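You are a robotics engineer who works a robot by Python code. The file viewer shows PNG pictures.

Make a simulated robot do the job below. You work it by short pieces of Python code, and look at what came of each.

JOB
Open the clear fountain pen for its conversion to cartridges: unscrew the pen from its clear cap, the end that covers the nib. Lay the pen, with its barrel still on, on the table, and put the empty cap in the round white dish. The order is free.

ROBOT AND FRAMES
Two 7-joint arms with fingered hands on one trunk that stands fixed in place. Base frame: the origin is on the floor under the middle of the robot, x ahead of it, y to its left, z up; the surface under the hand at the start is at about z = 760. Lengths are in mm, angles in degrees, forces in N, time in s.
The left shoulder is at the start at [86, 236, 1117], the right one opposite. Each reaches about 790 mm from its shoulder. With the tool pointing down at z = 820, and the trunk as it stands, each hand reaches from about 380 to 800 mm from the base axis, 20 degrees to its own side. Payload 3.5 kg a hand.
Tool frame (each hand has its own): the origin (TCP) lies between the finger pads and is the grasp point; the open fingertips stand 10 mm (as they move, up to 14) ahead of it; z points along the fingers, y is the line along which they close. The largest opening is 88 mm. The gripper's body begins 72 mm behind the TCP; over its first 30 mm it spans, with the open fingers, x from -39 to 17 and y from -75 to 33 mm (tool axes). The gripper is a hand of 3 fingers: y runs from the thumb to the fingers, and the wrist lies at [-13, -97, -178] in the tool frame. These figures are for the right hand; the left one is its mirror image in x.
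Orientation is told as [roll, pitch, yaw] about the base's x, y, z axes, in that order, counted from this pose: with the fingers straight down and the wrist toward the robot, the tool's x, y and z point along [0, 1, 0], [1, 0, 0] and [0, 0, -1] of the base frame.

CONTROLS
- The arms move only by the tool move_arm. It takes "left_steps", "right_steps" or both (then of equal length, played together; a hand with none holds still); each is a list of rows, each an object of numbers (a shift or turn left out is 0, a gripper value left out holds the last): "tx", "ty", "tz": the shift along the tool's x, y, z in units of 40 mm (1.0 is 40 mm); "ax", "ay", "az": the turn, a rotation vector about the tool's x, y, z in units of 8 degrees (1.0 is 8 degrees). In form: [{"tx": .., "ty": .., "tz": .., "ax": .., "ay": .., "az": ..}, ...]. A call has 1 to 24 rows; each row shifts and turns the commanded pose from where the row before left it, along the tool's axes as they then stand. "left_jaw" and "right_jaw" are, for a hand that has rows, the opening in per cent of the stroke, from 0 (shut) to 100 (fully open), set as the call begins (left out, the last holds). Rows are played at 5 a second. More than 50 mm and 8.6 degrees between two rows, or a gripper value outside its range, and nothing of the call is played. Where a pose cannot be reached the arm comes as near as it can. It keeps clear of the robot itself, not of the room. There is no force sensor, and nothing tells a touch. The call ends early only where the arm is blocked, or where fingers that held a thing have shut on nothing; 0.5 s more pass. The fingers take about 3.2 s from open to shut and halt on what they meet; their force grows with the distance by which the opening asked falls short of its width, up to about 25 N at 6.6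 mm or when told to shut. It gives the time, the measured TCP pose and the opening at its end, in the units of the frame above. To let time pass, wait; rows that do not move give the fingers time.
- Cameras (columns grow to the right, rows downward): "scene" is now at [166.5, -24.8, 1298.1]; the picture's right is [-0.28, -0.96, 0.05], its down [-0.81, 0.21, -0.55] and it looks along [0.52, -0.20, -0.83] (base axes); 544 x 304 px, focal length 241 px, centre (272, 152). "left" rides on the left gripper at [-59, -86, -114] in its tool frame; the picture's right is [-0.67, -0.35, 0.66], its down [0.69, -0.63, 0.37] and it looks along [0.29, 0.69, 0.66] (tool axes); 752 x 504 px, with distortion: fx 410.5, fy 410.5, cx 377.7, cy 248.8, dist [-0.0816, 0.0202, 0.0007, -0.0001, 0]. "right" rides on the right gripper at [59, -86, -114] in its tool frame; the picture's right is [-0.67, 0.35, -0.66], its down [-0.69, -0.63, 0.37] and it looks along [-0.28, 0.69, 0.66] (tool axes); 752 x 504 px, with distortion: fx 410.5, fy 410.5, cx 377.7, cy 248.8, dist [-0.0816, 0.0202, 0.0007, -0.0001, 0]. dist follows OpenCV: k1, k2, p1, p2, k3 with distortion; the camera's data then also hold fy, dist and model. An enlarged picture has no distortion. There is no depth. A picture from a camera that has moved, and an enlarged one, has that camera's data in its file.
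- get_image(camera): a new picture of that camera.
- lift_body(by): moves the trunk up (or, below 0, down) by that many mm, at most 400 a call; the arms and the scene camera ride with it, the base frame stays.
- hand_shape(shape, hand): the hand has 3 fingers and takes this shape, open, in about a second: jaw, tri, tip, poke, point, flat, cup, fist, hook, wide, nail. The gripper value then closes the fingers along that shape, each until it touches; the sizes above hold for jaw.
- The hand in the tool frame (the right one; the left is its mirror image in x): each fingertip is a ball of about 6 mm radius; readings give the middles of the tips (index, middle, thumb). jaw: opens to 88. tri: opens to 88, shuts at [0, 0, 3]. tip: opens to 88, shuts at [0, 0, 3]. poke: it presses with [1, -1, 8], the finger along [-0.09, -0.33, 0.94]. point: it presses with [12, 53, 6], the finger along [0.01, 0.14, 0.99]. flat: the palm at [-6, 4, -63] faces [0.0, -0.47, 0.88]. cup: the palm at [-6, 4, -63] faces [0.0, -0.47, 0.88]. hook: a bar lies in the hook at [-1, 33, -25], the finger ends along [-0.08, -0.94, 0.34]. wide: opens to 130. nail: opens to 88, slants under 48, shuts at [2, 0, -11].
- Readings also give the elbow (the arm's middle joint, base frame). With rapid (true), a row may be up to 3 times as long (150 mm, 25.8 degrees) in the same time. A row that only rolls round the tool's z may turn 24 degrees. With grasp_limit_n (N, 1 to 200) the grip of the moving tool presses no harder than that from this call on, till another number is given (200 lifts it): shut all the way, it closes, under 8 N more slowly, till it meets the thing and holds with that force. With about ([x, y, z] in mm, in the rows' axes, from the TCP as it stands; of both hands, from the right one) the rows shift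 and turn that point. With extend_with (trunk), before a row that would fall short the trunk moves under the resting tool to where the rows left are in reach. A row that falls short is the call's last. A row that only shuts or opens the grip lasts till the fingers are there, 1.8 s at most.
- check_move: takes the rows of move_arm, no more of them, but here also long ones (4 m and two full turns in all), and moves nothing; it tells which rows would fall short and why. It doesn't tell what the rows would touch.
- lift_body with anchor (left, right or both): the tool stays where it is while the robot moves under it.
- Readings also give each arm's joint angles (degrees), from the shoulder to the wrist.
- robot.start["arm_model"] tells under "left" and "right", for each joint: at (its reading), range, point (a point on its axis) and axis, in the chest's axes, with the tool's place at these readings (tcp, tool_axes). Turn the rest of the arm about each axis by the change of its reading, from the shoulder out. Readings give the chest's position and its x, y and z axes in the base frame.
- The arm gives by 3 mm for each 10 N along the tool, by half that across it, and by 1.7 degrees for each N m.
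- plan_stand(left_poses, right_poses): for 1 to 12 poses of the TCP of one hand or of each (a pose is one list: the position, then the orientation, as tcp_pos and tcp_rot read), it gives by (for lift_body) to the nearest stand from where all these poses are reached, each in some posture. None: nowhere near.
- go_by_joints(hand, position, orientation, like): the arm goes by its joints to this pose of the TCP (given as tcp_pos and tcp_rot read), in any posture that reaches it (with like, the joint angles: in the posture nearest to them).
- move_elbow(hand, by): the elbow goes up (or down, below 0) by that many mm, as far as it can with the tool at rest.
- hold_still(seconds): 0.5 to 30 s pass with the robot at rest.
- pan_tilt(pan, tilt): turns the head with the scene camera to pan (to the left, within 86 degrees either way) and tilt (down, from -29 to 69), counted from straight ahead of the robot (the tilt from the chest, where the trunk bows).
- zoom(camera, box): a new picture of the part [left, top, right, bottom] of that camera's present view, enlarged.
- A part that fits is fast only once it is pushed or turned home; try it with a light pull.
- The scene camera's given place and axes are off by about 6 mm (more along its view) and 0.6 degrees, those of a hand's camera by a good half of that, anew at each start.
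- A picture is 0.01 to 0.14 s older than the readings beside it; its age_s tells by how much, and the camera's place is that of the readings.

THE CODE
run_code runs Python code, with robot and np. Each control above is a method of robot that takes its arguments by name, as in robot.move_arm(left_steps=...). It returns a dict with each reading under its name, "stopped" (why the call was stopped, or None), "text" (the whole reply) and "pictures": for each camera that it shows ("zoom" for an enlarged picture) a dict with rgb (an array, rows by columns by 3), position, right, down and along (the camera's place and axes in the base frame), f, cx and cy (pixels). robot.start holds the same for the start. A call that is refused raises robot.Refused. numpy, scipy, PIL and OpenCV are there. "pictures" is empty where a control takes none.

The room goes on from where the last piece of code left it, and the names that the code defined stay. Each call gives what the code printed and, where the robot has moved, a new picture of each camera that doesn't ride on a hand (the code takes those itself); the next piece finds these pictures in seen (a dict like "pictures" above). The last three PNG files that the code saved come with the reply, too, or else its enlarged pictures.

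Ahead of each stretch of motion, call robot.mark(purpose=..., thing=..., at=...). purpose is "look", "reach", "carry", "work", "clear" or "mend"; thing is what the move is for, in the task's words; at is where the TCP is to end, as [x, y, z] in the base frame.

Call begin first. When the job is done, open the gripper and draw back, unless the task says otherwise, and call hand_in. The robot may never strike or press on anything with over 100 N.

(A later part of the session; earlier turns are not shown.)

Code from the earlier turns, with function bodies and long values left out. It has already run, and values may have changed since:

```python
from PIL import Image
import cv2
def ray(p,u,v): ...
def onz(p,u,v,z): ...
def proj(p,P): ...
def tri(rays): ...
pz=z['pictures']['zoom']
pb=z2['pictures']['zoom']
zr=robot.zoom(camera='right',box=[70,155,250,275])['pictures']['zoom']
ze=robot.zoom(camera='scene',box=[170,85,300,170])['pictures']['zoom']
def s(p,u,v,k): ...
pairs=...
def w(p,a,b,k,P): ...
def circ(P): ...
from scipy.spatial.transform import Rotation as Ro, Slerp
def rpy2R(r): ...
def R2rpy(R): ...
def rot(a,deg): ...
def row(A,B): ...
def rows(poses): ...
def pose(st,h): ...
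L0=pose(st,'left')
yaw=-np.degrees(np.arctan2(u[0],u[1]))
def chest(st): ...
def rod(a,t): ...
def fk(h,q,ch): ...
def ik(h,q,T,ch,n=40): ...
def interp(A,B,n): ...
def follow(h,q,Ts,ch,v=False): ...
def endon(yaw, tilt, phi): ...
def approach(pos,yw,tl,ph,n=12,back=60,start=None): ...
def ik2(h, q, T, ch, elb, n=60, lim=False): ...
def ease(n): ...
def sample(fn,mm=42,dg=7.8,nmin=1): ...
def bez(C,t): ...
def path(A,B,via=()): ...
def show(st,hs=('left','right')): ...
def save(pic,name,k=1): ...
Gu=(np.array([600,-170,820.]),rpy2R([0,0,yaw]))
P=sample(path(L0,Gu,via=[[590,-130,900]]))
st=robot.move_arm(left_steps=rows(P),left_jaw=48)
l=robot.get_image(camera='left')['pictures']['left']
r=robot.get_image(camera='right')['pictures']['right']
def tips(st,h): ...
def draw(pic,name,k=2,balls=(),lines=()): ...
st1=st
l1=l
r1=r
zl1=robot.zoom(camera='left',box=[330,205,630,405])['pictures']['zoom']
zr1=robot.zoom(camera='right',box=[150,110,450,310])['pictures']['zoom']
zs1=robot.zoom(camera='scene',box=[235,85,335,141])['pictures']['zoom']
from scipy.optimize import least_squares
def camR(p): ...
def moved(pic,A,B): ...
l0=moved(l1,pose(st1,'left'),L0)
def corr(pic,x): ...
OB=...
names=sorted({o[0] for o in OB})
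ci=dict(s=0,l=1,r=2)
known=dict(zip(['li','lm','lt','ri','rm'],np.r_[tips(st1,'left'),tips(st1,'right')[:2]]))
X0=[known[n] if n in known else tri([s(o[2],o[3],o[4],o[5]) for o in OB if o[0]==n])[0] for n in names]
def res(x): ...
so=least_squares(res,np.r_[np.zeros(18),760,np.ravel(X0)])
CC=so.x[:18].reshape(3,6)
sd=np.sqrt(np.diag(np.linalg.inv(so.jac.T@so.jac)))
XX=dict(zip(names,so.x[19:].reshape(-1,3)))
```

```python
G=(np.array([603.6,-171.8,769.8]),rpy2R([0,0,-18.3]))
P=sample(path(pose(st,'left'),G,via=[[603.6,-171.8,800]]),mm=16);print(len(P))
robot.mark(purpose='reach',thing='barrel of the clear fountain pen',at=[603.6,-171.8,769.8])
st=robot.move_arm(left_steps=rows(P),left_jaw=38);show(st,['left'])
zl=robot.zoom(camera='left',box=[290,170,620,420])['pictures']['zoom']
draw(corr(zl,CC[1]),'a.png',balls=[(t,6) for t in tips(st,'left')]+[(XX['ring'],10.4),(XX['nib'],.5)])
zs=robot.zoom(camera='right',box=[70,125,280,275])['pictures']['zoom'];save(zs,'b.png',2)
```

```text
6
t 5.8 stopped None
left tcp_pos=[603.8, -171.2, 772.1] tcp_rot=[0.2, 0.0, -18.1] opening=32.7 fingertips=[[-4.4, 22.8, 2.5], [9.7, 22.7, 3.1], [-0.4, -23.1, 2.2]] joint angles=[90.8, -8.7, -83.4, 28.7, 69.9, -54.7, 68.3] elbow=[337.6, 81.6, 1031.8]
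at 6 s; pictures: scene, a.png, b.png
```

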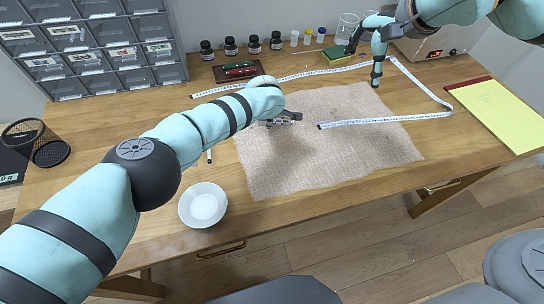

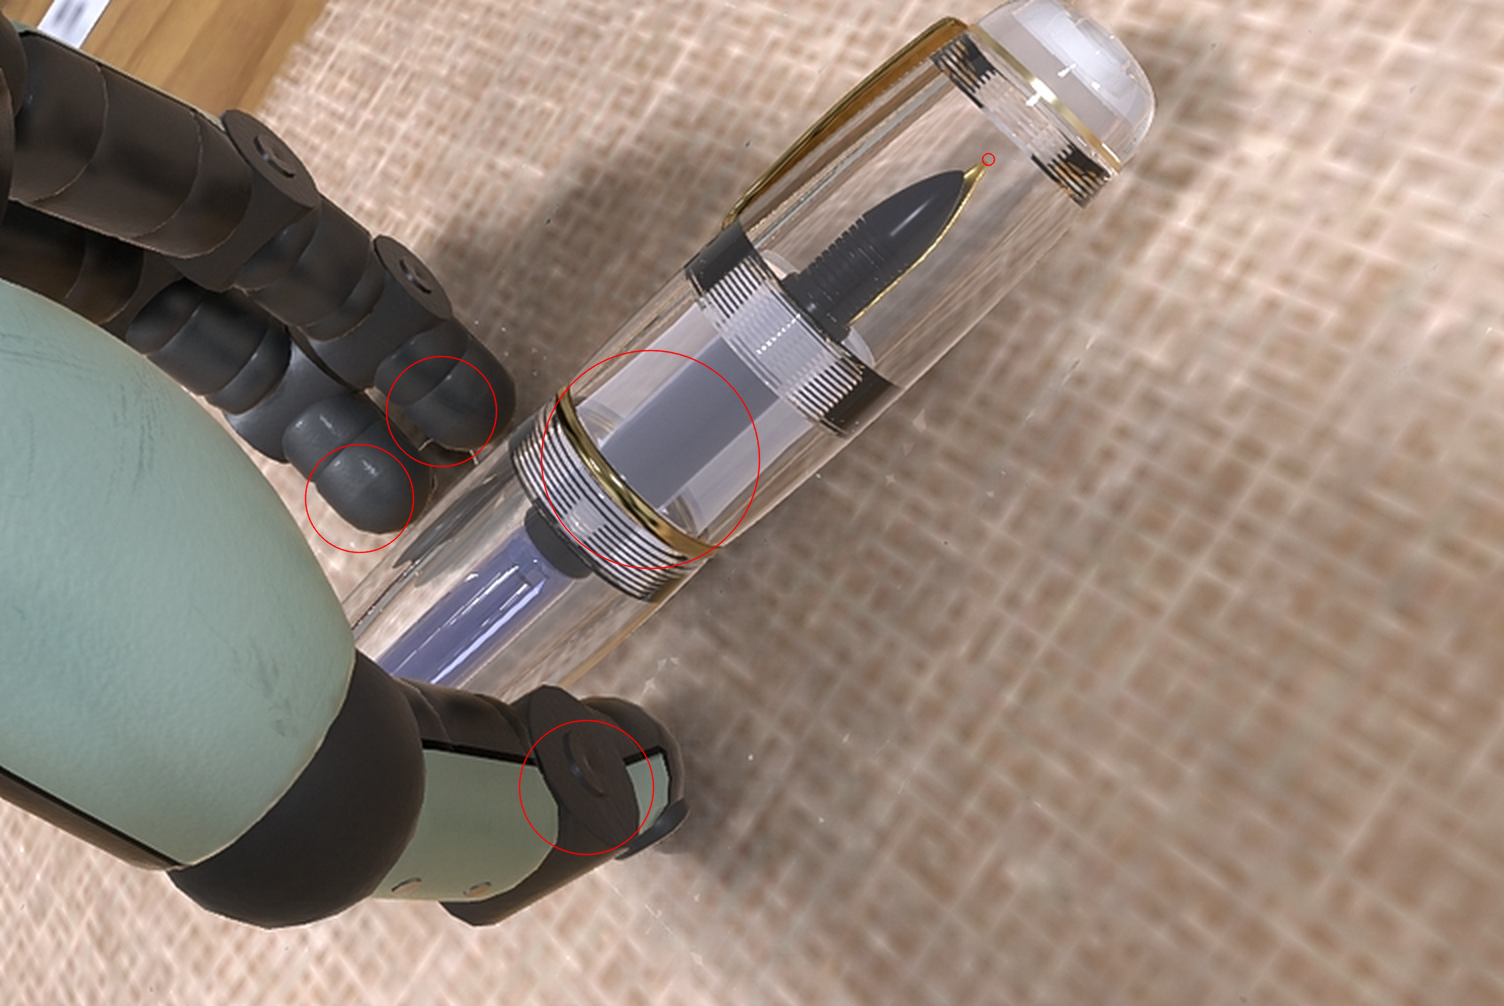

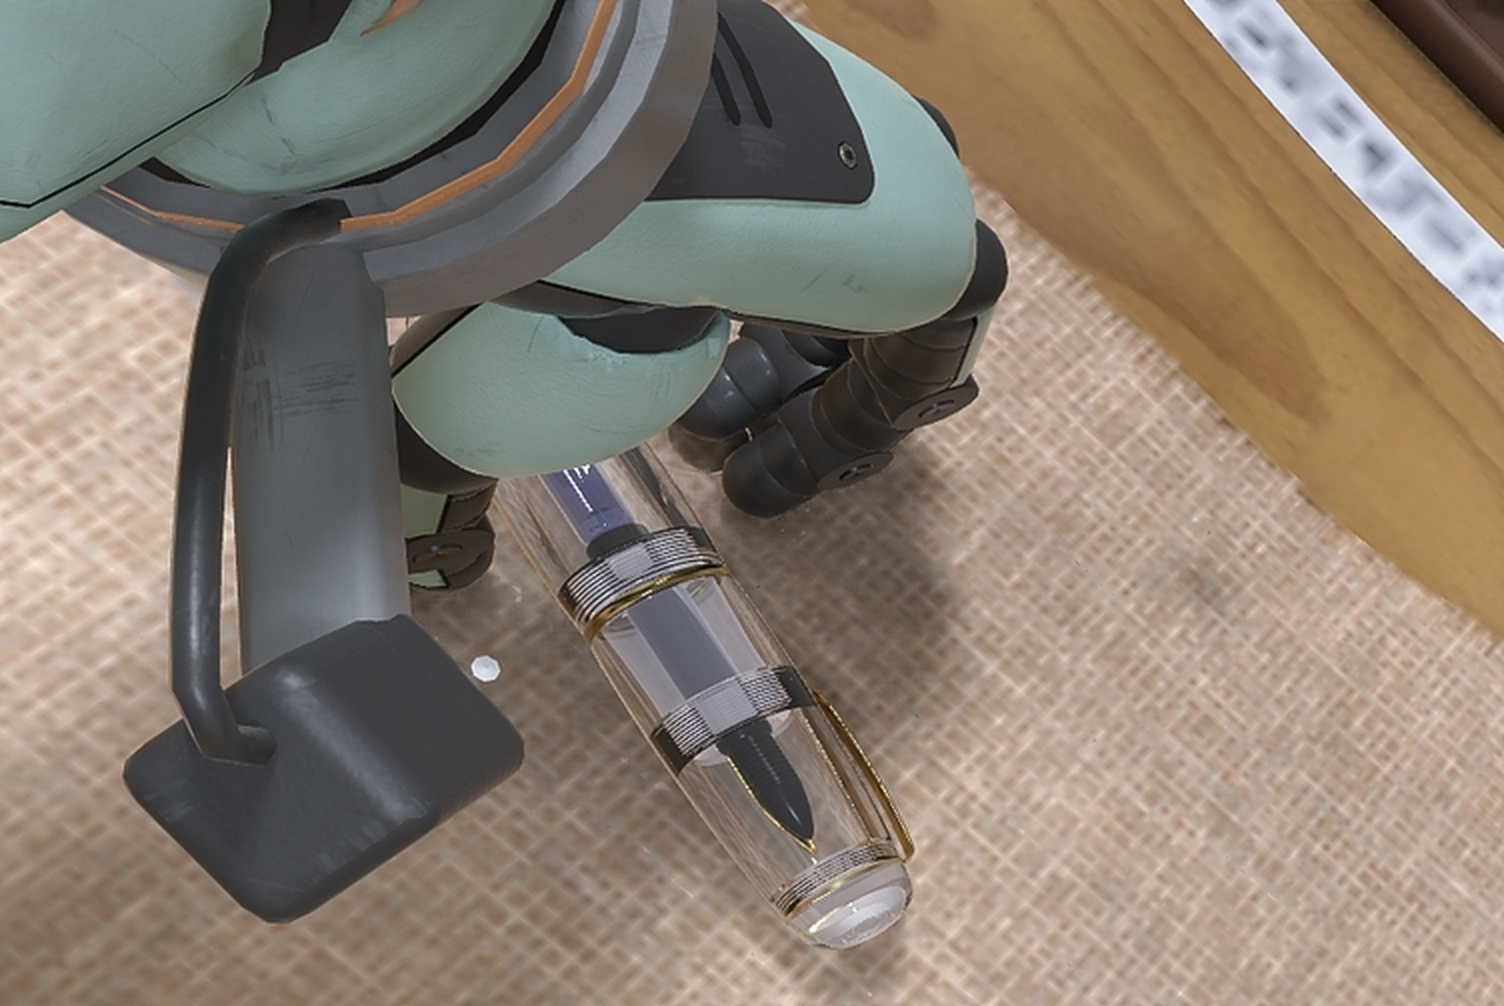

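```python
st2=st;zl2=zl
st=robot.move_arm(left_steps=[dict(tz=1.6/40),{},{},{},{},{}],left_jaw=0);show(st,['left'])
zl=robot.zoom(camera='left',box=[290,160,635,420])['pictures']['zoom']
draw(corr(zl,CC[1]),'a.png',balls=[(t,6) for t in tips(st,'left')]+[(XX['ring'],10.4),(XX['nib'],.5)])
zs=robot.zoom(camera='right',box=[70,125,280,275])['pictures']['zoom'];save(zs,'b.png',2)
```

```text
t 7.5 stopped None
left tcp_pos=[602.8, -170.9, 768.1] tcp_rot=[0.1, -0.1, -17.9] opening=6.4 fingertips=[[-7.6, 1.0, 0.4], [9.5, 3.0, 0.5], [0.2, 3.0, -2.6]] joint angles=[90.7, -9.0, -83.4, 28.1, 69.9, -54.5, 68.1] elbow=[334.5, 81.5, 1035.3]
at 8 s; pictures: scene, a.png, b.png
```

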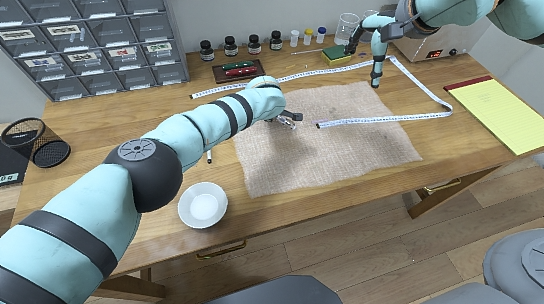

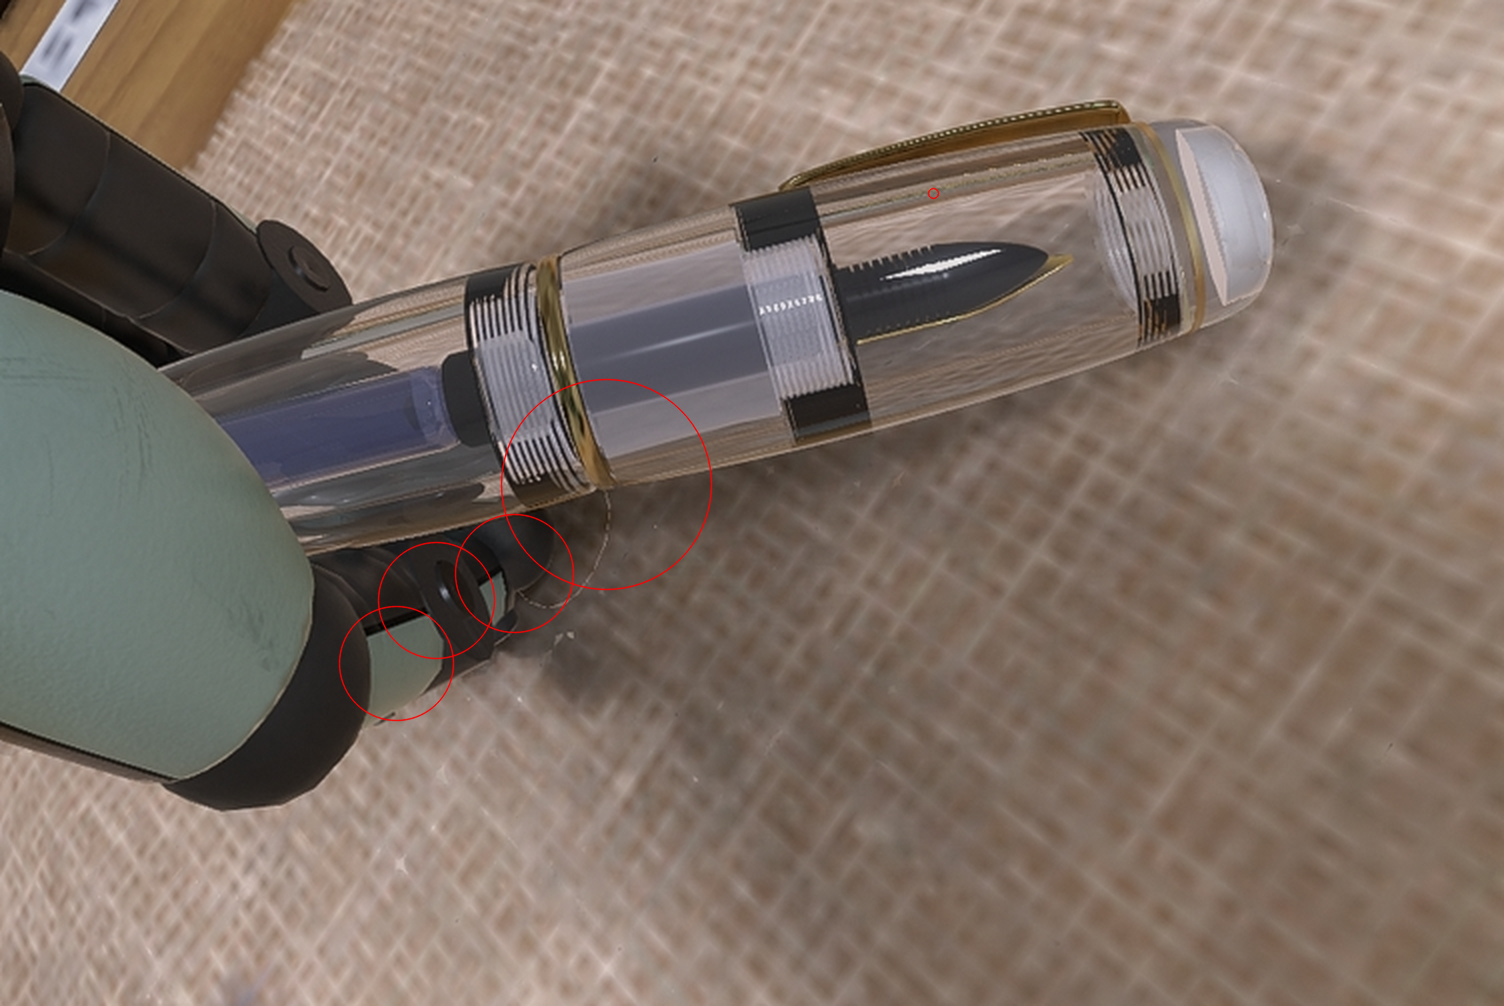

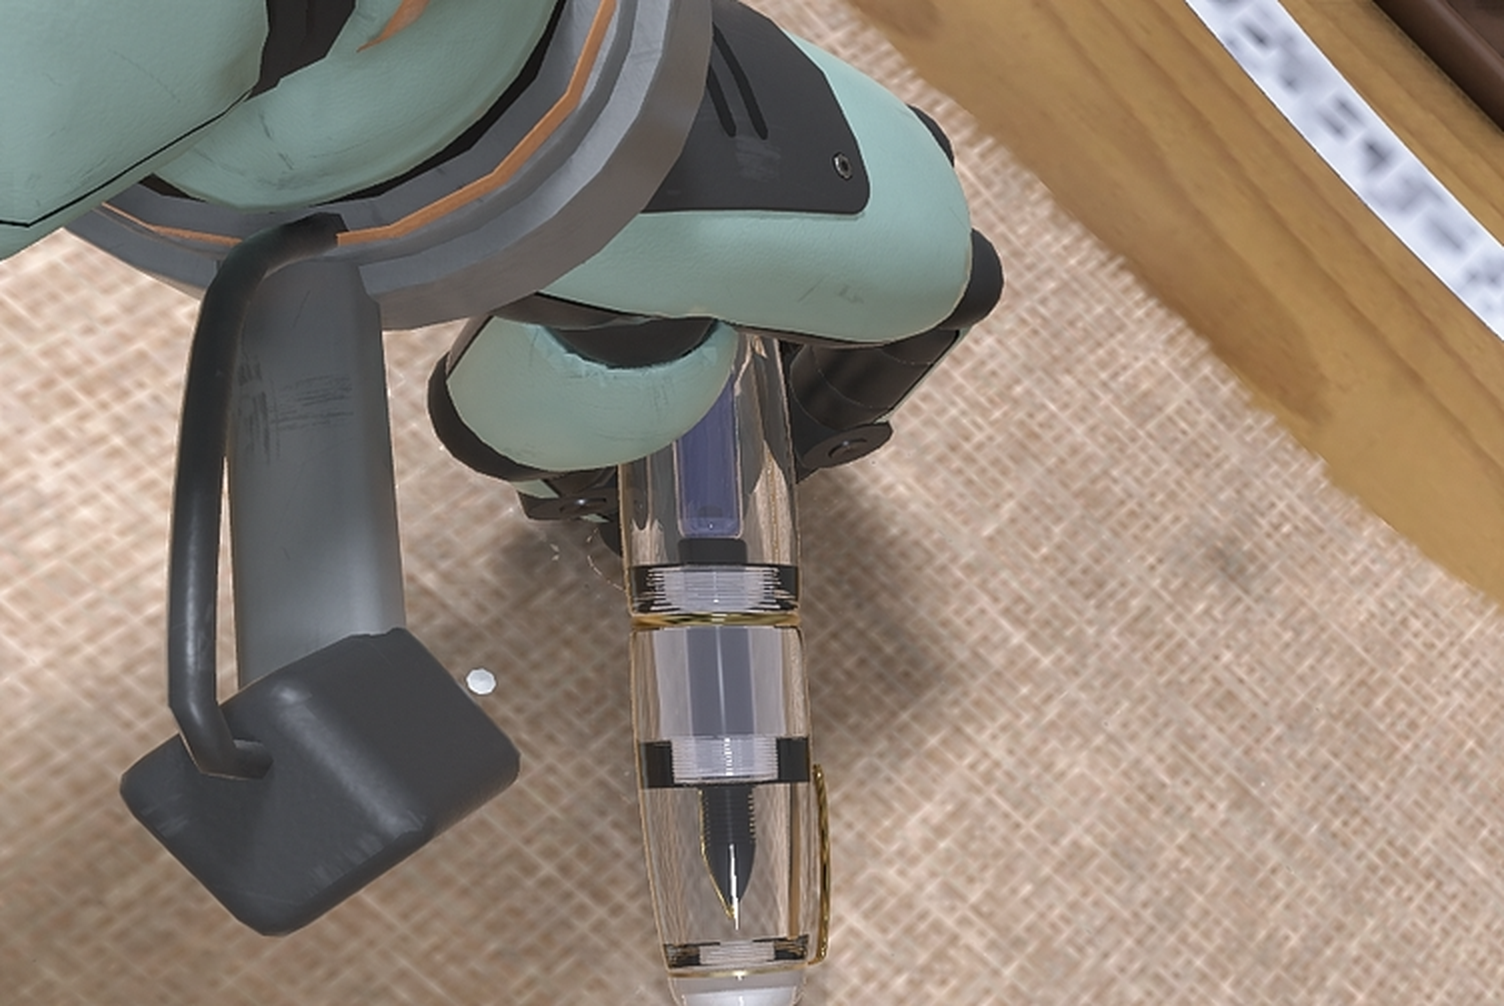

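```python
st3=st;zl3=zl;zr3=zs
a=robot.zoom(camera='scene',box=[160,70,400,240])['pictures']['zoom']
im=np.vstack([pb['rgb'],a['rgb']]);Image.fromarray(im).resize((1360,1520),Image.LANCZOS).save('a.png')
zs3=robot.zoom(camera='scene',box=[235,90,335,146])['pictures']['zoom'];save(zs3,'b.png',3)
l3=robot.get_image(camera='left')['pictures']['left'];save(l3,'c.png',2)
T=pose(st,'left');Q={}
for n,(a_,b_) in dict(ring=((574,372),(716,620)),nib=((1072,258),(735,926)),top=((1168,229),(740,968))).items():
    Q[n],e=tri([s(corr(zl3,CC[1]),*a_,2),s(corr(zr3,CC[2]),*b_,2)]);print(n,Q[n],np.round(e,2),T[1].T@(Q[n]-T[0]))
d=Q['ring']-Q['top'];print(np.linalg.norm(d),d/np.linalg.norm(d))
```

```text
ring [ 590.8  -199.44  787.55] [0.06 0.06] [-30.81  -2.61 -19.5 ]
nib [ 568.19 -229.78  767.82] [0.19 0.19] [-66.66 -14.83   0.14]
top [ 562.77 -234.54  768.7 ] [0.5 0.5] [-72.86 -18.53  -0.76]
48.7135812289181 [0.58 0.72 0.39]
at 8 s; pictures: a.png, b.png, c.png
```

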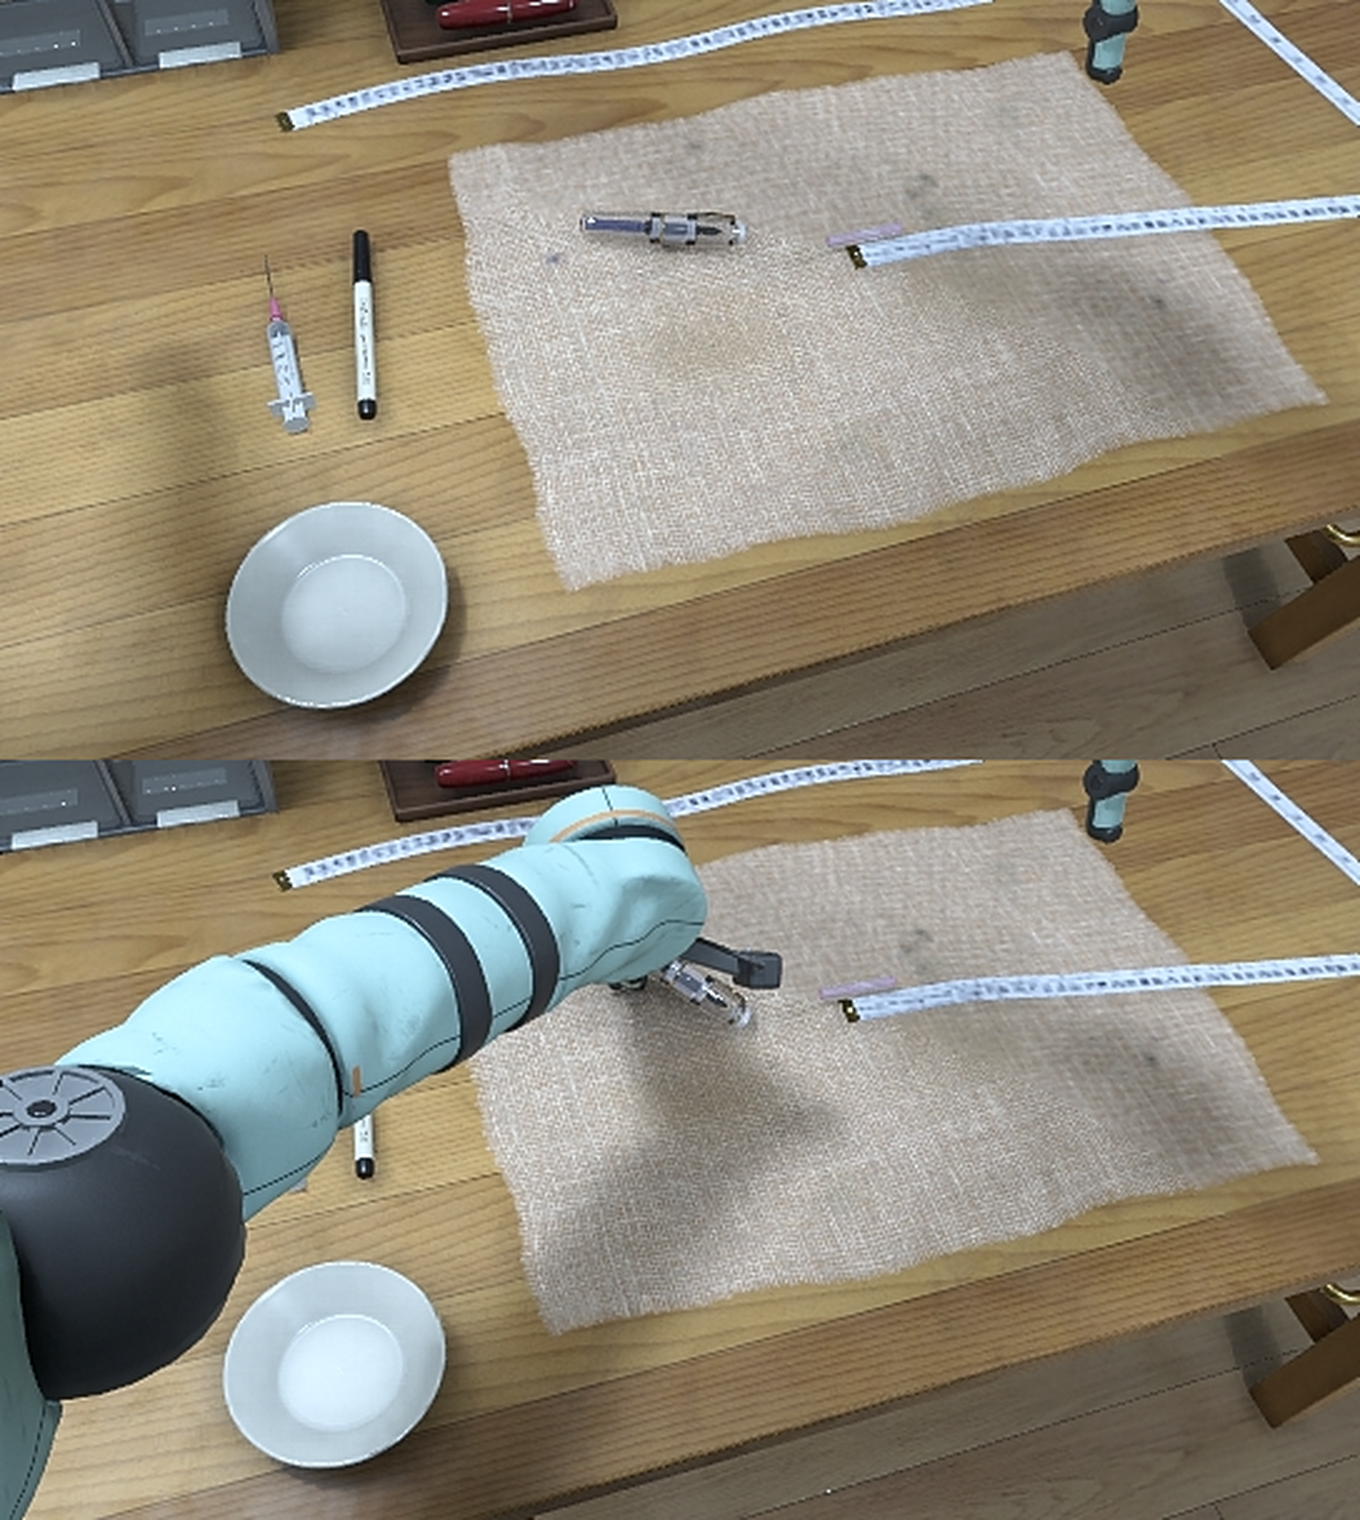

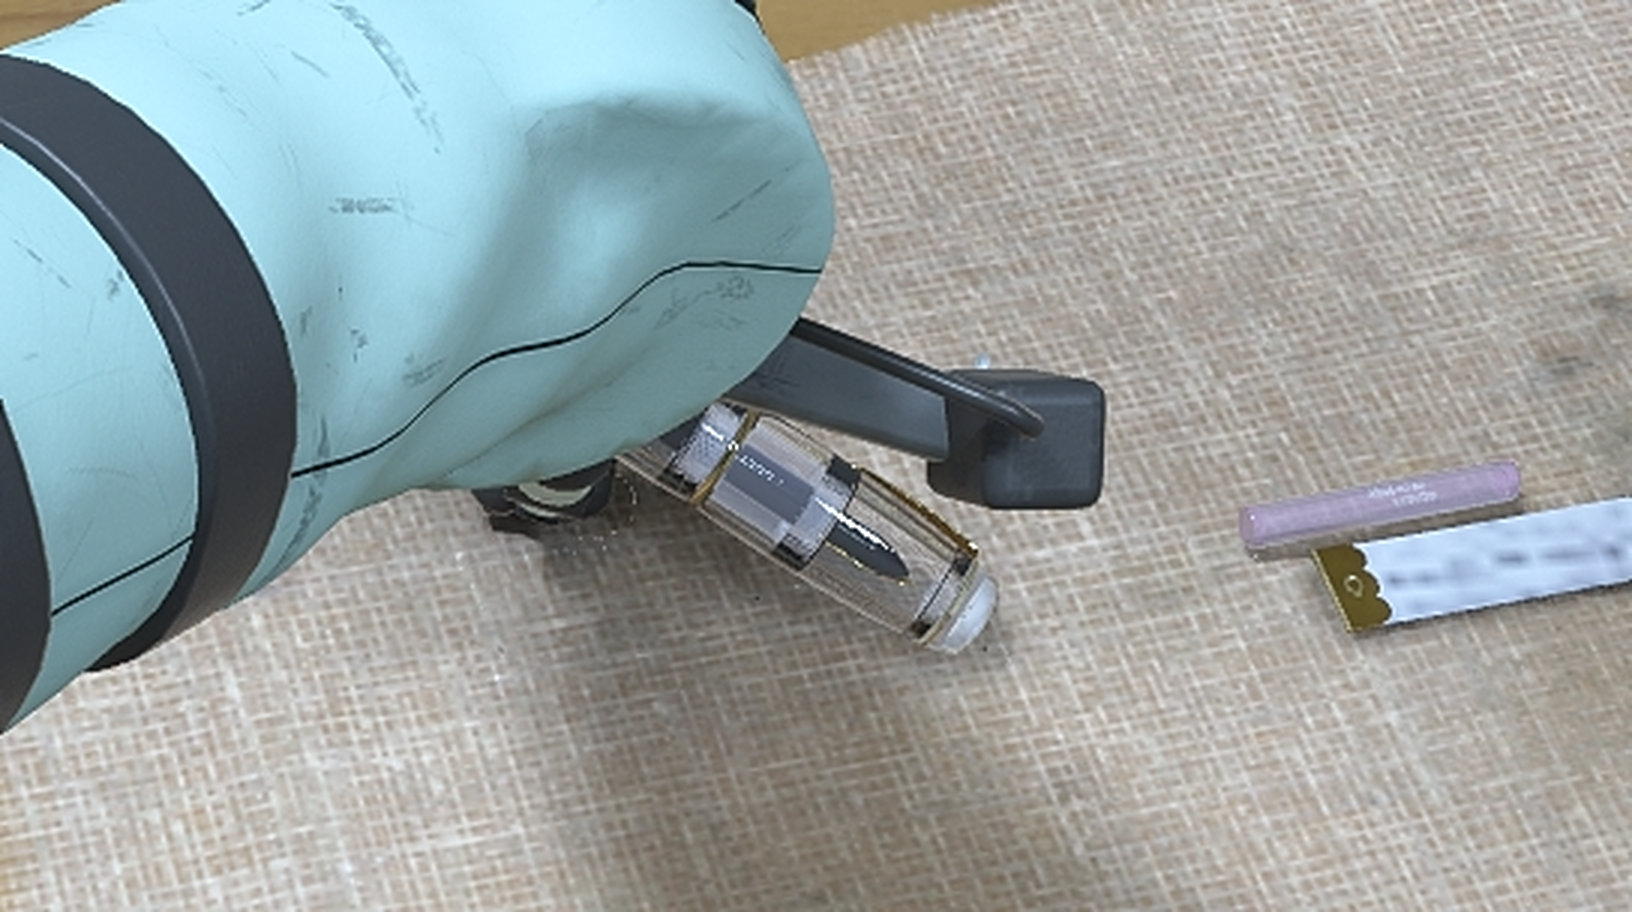

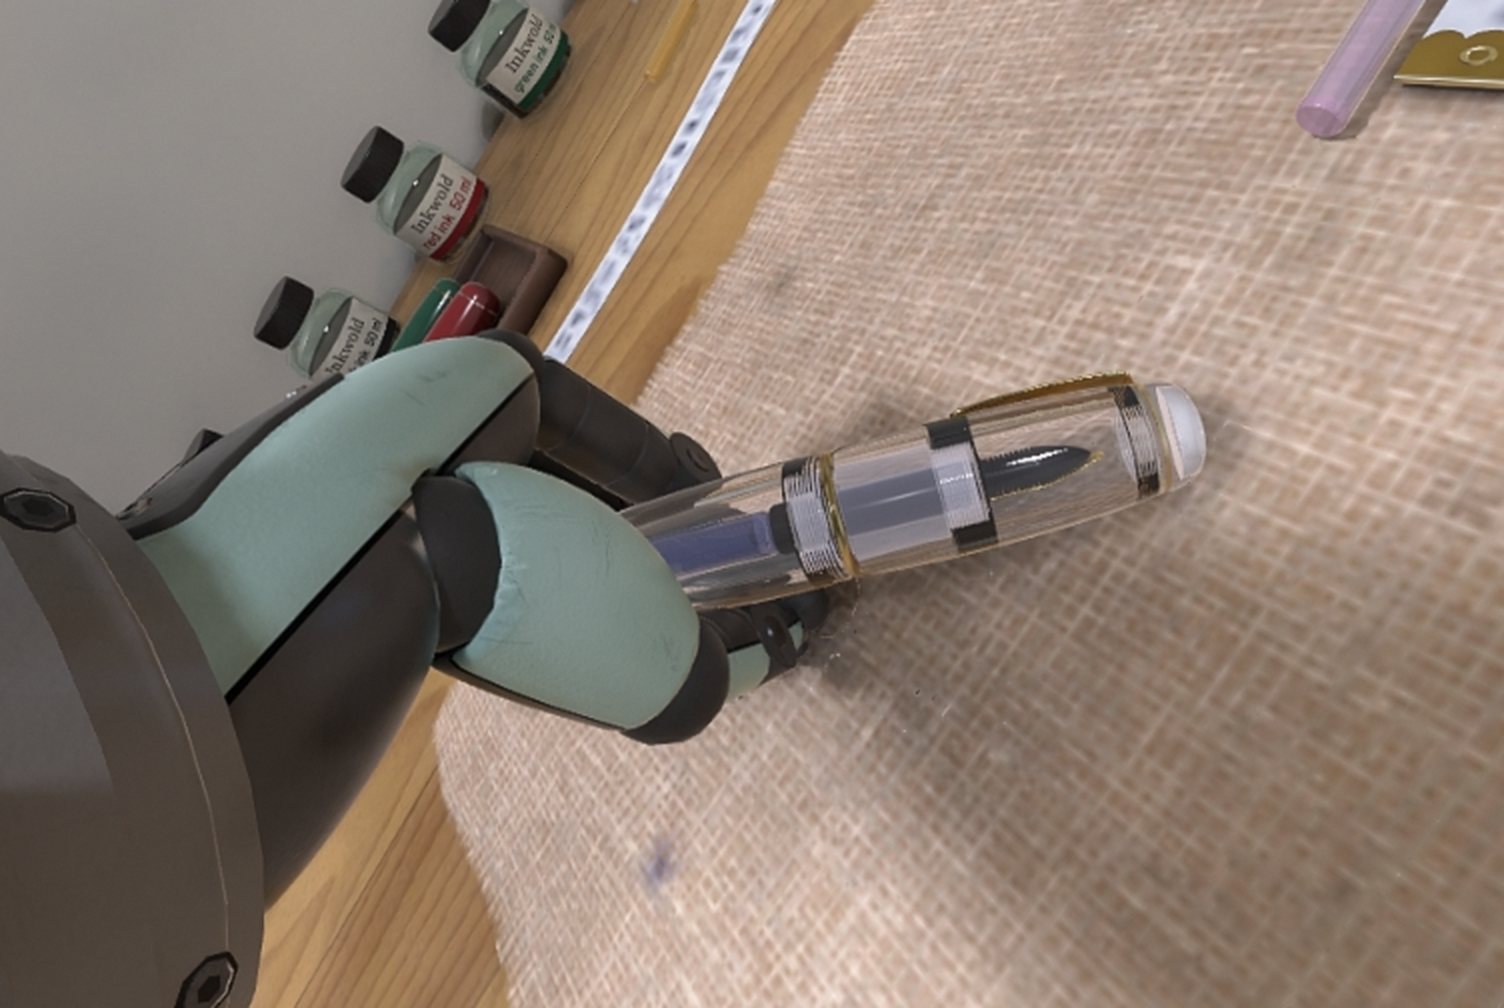

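```python
T1=pose(st1,'left')
def loc(T,P):return T[1].T@(np.array(P)-T[0])
print('DIP',loc(T1,tri([s(corr(zl1,CC[1]),190,145,2),s(corr(zr1,CC[2]),290,285,2)])[0]))
print('PIP',loc(T1,tri([s(corr(l1,CC[1]),663,408,2),s(corr(zr1,CC[2]),350,225,2)])[0]))
T2=pose(st2,'left')
print('thumbIP',loc(T2,tri([s(corr(zl2,CC[1]),585,765,2),s(corr(zr3,CC[2]),440,550,2)])[0]),'DIP',loc(T2,tri([s(corr(zl2,CC[1]),413,272,2),s(corr(zr3,CC[2]),858,470,2)])[0]))
robot.mark(purpose='mend',thing='clear fountain pen',at=[603,-171,774])
st=robot.move_arm(left_steps=[dict(tz=-3/40),dict(tz=-2.5/40)]+[{}]*5,left_jaw=48);show(st,['left'])
def look(lb=(290,160,680,420),rb=(60,125,300,300)):
    a=corr(robot.zoom(camera='left',box=list(lb))['pictures']['zoom'],CC[1])
    b=corr(robot.zoom(camera='right',box=list(rb))['pictures']['zoom'],CC[2])
    save(a,'a.png',2);save(b,'b.png',2);return a,b
za,zb=look()
```

```text
DIP [-11.49  35.67  -6.41]
PIP [-13.87  35.93 -30.52]
thumbIP [ -7.12 -27.13  -8.48] DIP [-12.99  33.11  -5.29]
t 9.5 stopped None
left tcp_pos=[603.5, -171.6, 774.6] tcp_rot=[0.1, -0.1, -17.9] opening=43.6 fingertips=[[-4.7, 27.7, 2.8], [8.8, 27.0, 3.1], [0.4, -28.1, 1.7]] joint angles=[91.1, -7.9, -83.2, 30.3, 69.8, -55.7, 69.4] elbow=[335.9, 85.3, 1033.6]
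at 10 s; pictures: scene, a.png, b.png
```

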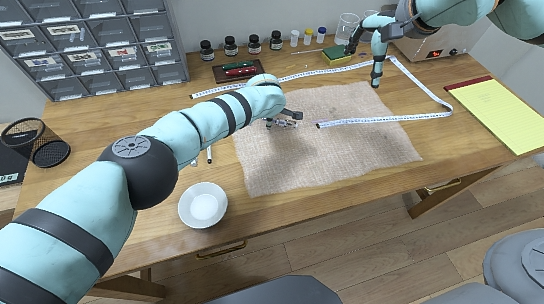

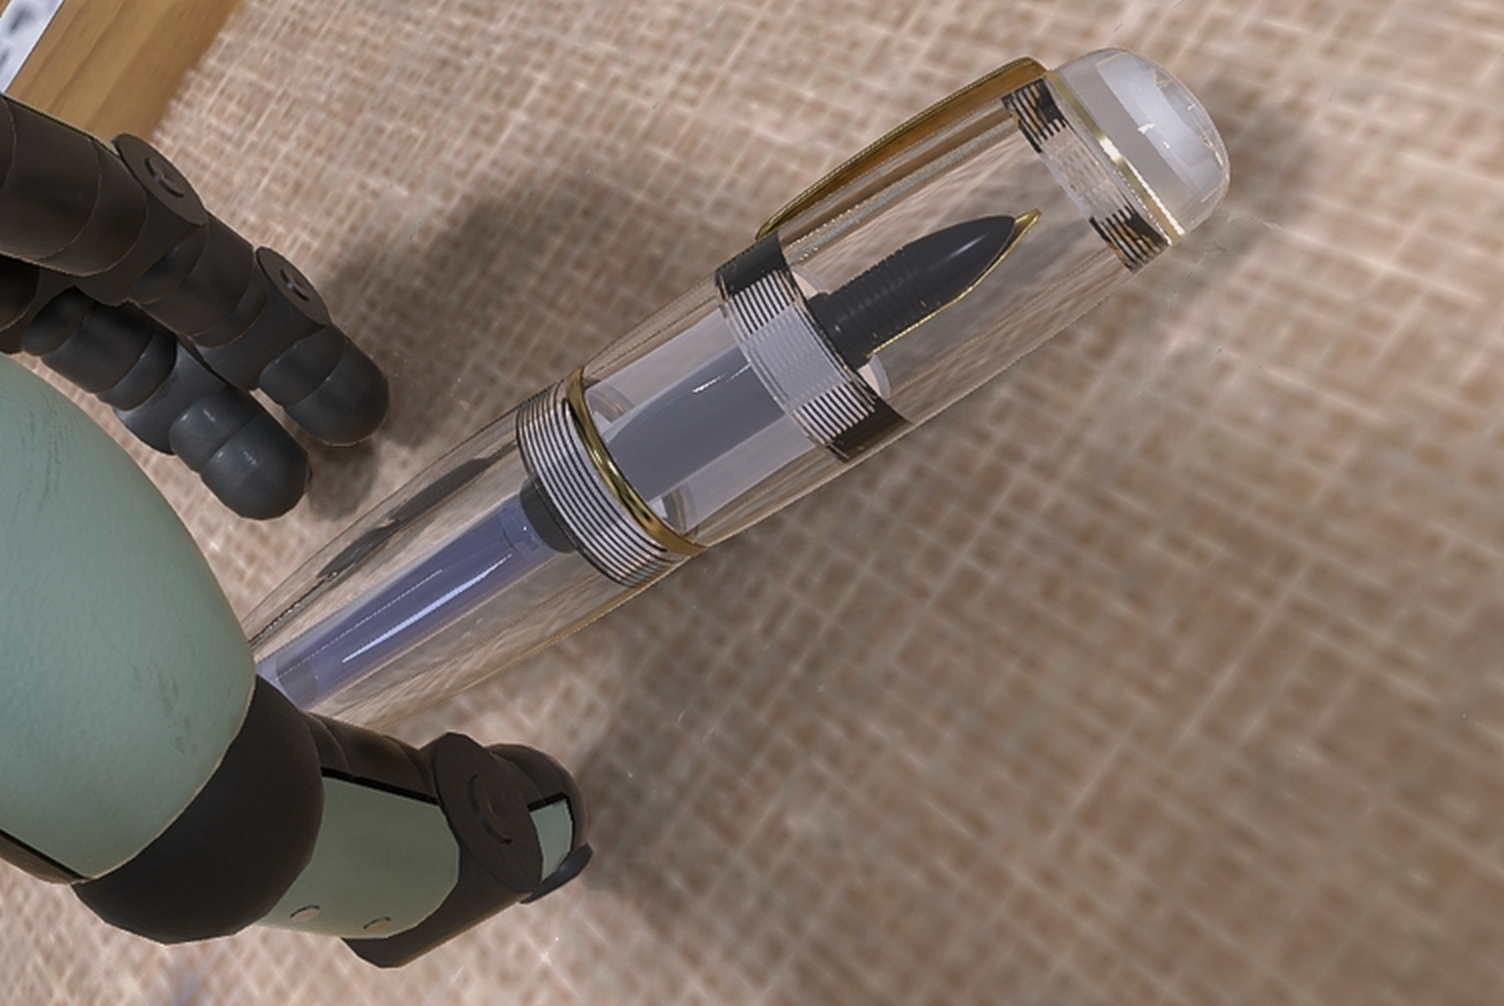

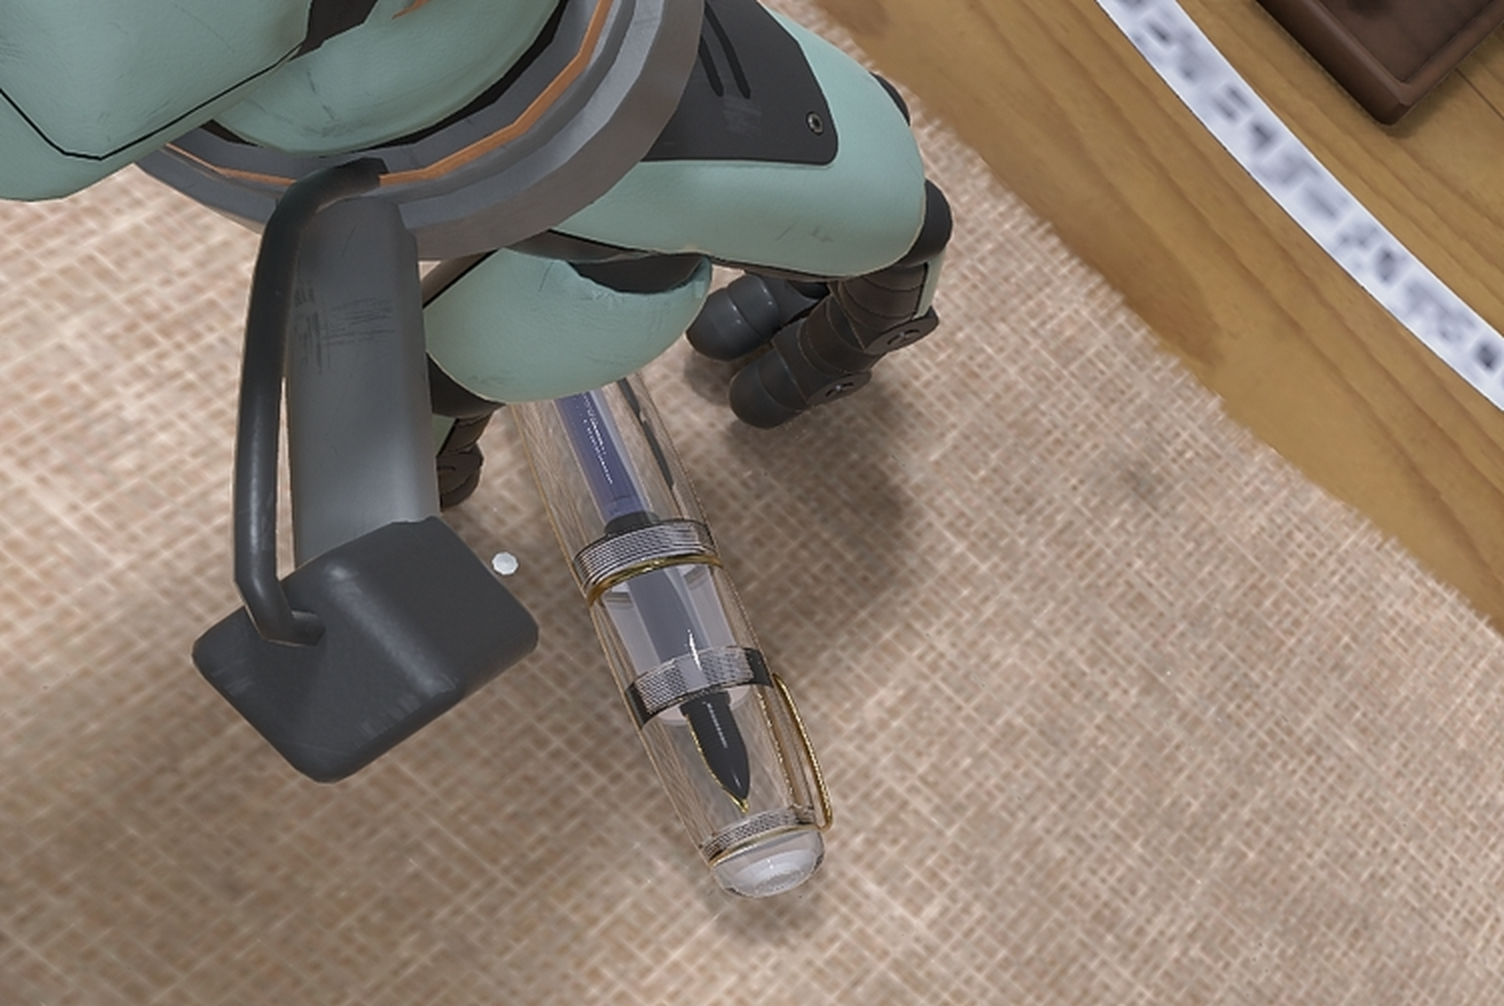

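```python
def meas(za,zb,D,T=None):
    Q={}
    for n,(a_,b_) in D.items():
        Q[n],e=tri([s(za,*a_,2),s(zb,*b_,2)]);print(n,Q[n],np.round(e[0],2),loc(T,Q[n]) if T else '')
    if 'ring' in Q and 'top' in Q:
        d=Q['ring']-Q['top'];n=np.linalg.norm(d);print(n,d/n,'yaw',-np.degrees(np.arctan2(d[0],d[1])),T[1].T@d/n if T else '')
    return Q
Q=meas(za,zb,dict(ring=((641,459),(655,584)),nib=((1040,211),(746,810)),top=((1114,155),(762,845)),li=((333,392),(762,394)),lm=((255,467),(720,328))),pose(st,'left'))
print(tips(st,'left'))
print(w(za,(578,368),(705,549),2,Q['ring']),w(za,(370,508),(495,660),2,Q['ring']+[8,18,0]))
```

```text
ring [ 592.1  -198.61  763.72] 0.3 [-29.22  -2.56  10.83]
nib [ 568.18 -235.23  769.07] 0.89 [-71.41 -14.06   5.38]
top [ 563.83 -240.92  772.01] 0.93 [-78.17 -16.45   2.43]
li [ 630.72 -185.61  768.92] 0.03 [-4.98 30.2   5.72]
lm [ 634.7  -172.71  769.53] 0.08 [ 8.52 30.02  5.14]
51.564106132313775 [ 0.55  0.82 -0.16] yaw -33.75227402091316 [0.95 0.27 0.16]
[[ 628.42 -184.58  771.84]
 [ 631.9  -171.52  771.56]
 [ 576.89 -162.58  772.85]]
22.06377780350817 20.650684793079133
at 10 s; pictures: none, as the robot has not moved
```

```python
def sz(p,u_,v_,k,z_):
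    o,d=s(p,u_,v_,k);return o+d*(z_-o[2])/d[2]
T=pose(st,'left')
for z_ in (769,772):
  for pic,a_,b_ in((za,(641,459),(1114,155)),(zb,(655,584),(762,845))):
    A_=sz(pic,*a_,2,z_);B_=sz(pic,*b_,2,z_);d=A_-B_;n=np.linalg.norm(d)
    print(z_,A_,B_,n,-np.degrees(np.arctan2(d[0],d[1])),'grip',A_+17*d/n,loc(T,A_+17*d/n))
print(sz(za,333,392,2,771.8),sz(za,255,467,2,771.6))
zs=robot.zoom(camera='scene',box=[235,90,335,146]);print(zs.keys());zs=zs['pictures']['zoom'];save(zs,'c.png',3)
```

```text
769 [ 588.01 -198.98  769.  ] [ 564.42 -241.95  769.  ] 49.01707332886599 -28.765998279160968 grip [ 596.19 -184.08  769.  ] [-14.13  -3.13   5.57]
769 [ 589.44 -198.99  769.  ] [ 566.28 -240.73  769.  ] 47.73039318312003 -29.019553279335632 grip [ 597.69 -184.12  769.  ] [-13.71  -1.69   5.57]
772 [ 585.79 -199.05  772.  ] [ 562.79 -240.95  772.  ] 47.80339092861289 -28.76599827916105 grip [ 593.97 -184.15  772.  ] [-14.87  -5.21   2.56]
772 [ 587.82 -199.36  772.  ] [ 564.85 -240.76  772.  ] 47.34640771998367 -29.019553279335597 grip [ 596.07 -184.49  772.  ] [-14.56  -3.11   2.57]
[ 627.57 -186.02  771.8 ] [ 632.37 -173.13  771.6 ]
dict_keys(['stopped', 'text', '5.43 times; it has an f, cx and cy of its own', 'pictures'])
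at 10 s; pictures: c.png
```

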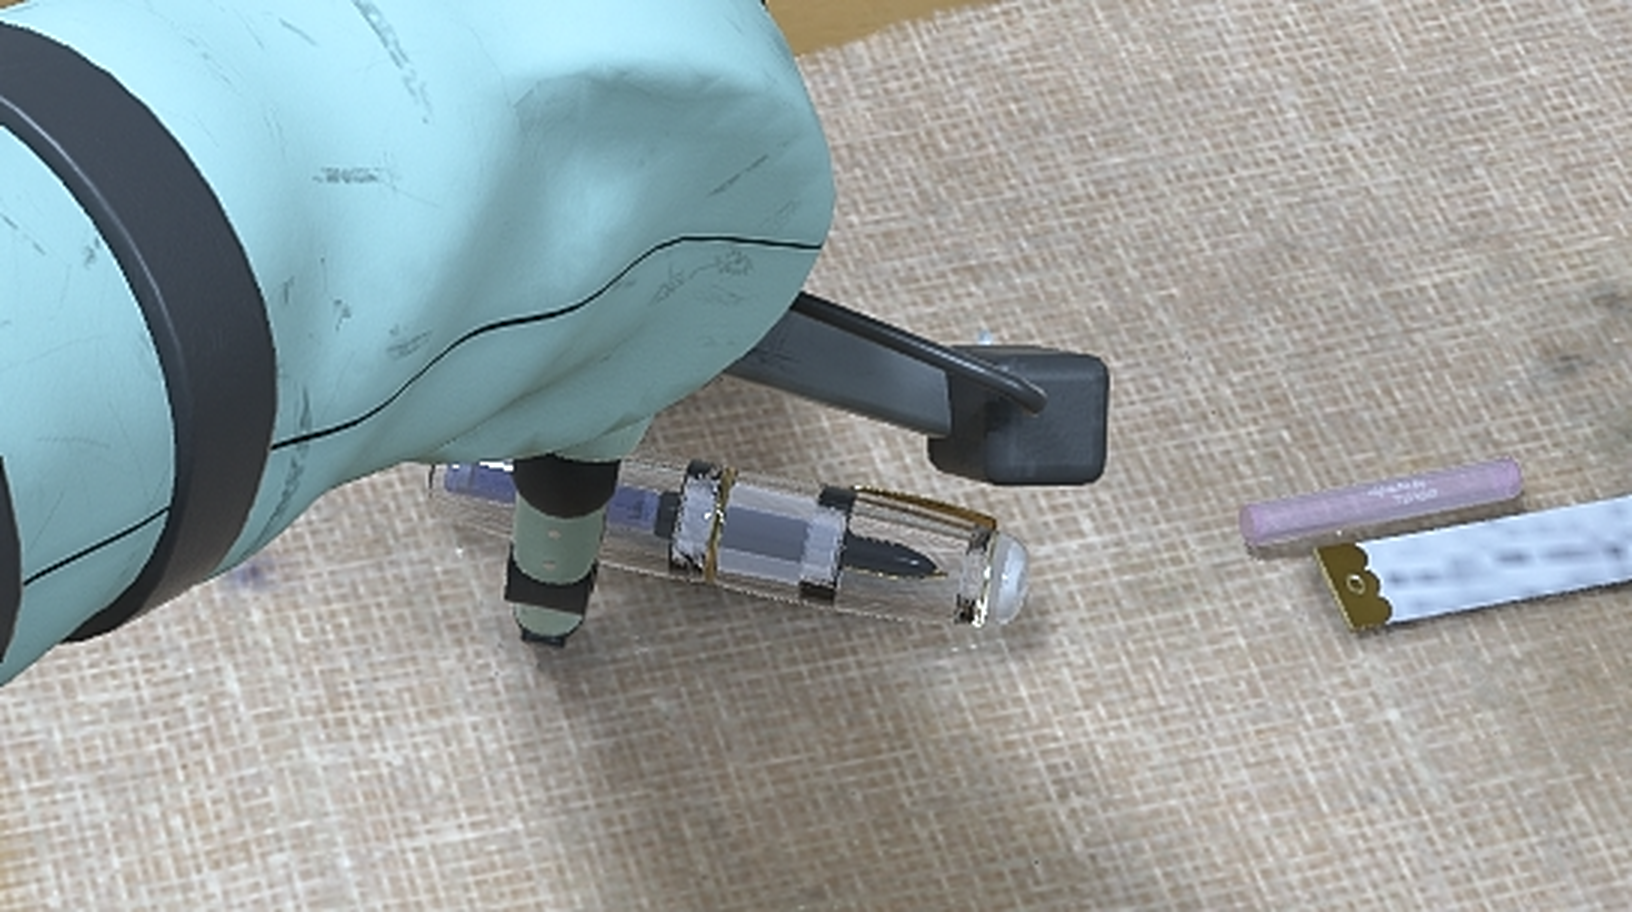

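```python
G=(np.array([595.0,-184.3,775.0]),rpy2R([0,0,-28.5]))
robot.mark(purpose='mend',thing='barrel of the clear fountain pen',at=[595,-184.3,775])
st=robot.move_arm(left_steps=rows(sample(path(pose(st,'left'),G))),left_jaw=33);show(st,['left'])
st=robot.move_arm(left_steps=[{}],left_jaw=0,grasp_limit_n=8);show(st,['left'])
za,zb=look()
```

```text
t 10.5 stopped None
left tcp_pos=[594.8, -185.3, 774.7] tcp_rot=[-0.2, -0.2, -28.7] opening=29.5 fingertips=[[-5.0, 18.1, 2.6], [9.5, 20.7, 3.7], [-1.9, -17.2, 2.3]] joint angles=[90.1, -6.5, -81.3, 32.7, 71.8, -50.9, 55.6] elbow=[340.1, 89.9, 1033.0]
t 12.0 stopped None
left tcp_pos=[594.8, -185.1, 774.7] tcp_rot=[-0.2, -0.1, -28.6] opening=17.3 fingertips=[[-5.2, 12.5, 3.4], [8.6, 13.8, 2.4], [0.1, -16.5, 2.1]] joint angles=[90.1, -6.5, -81.3, 32.7, 71.8, -51.0, 55.7] elbow=[342.5, 93.7, 1034.2]
at 12 s; pictures: scene, a.png, b.png
```

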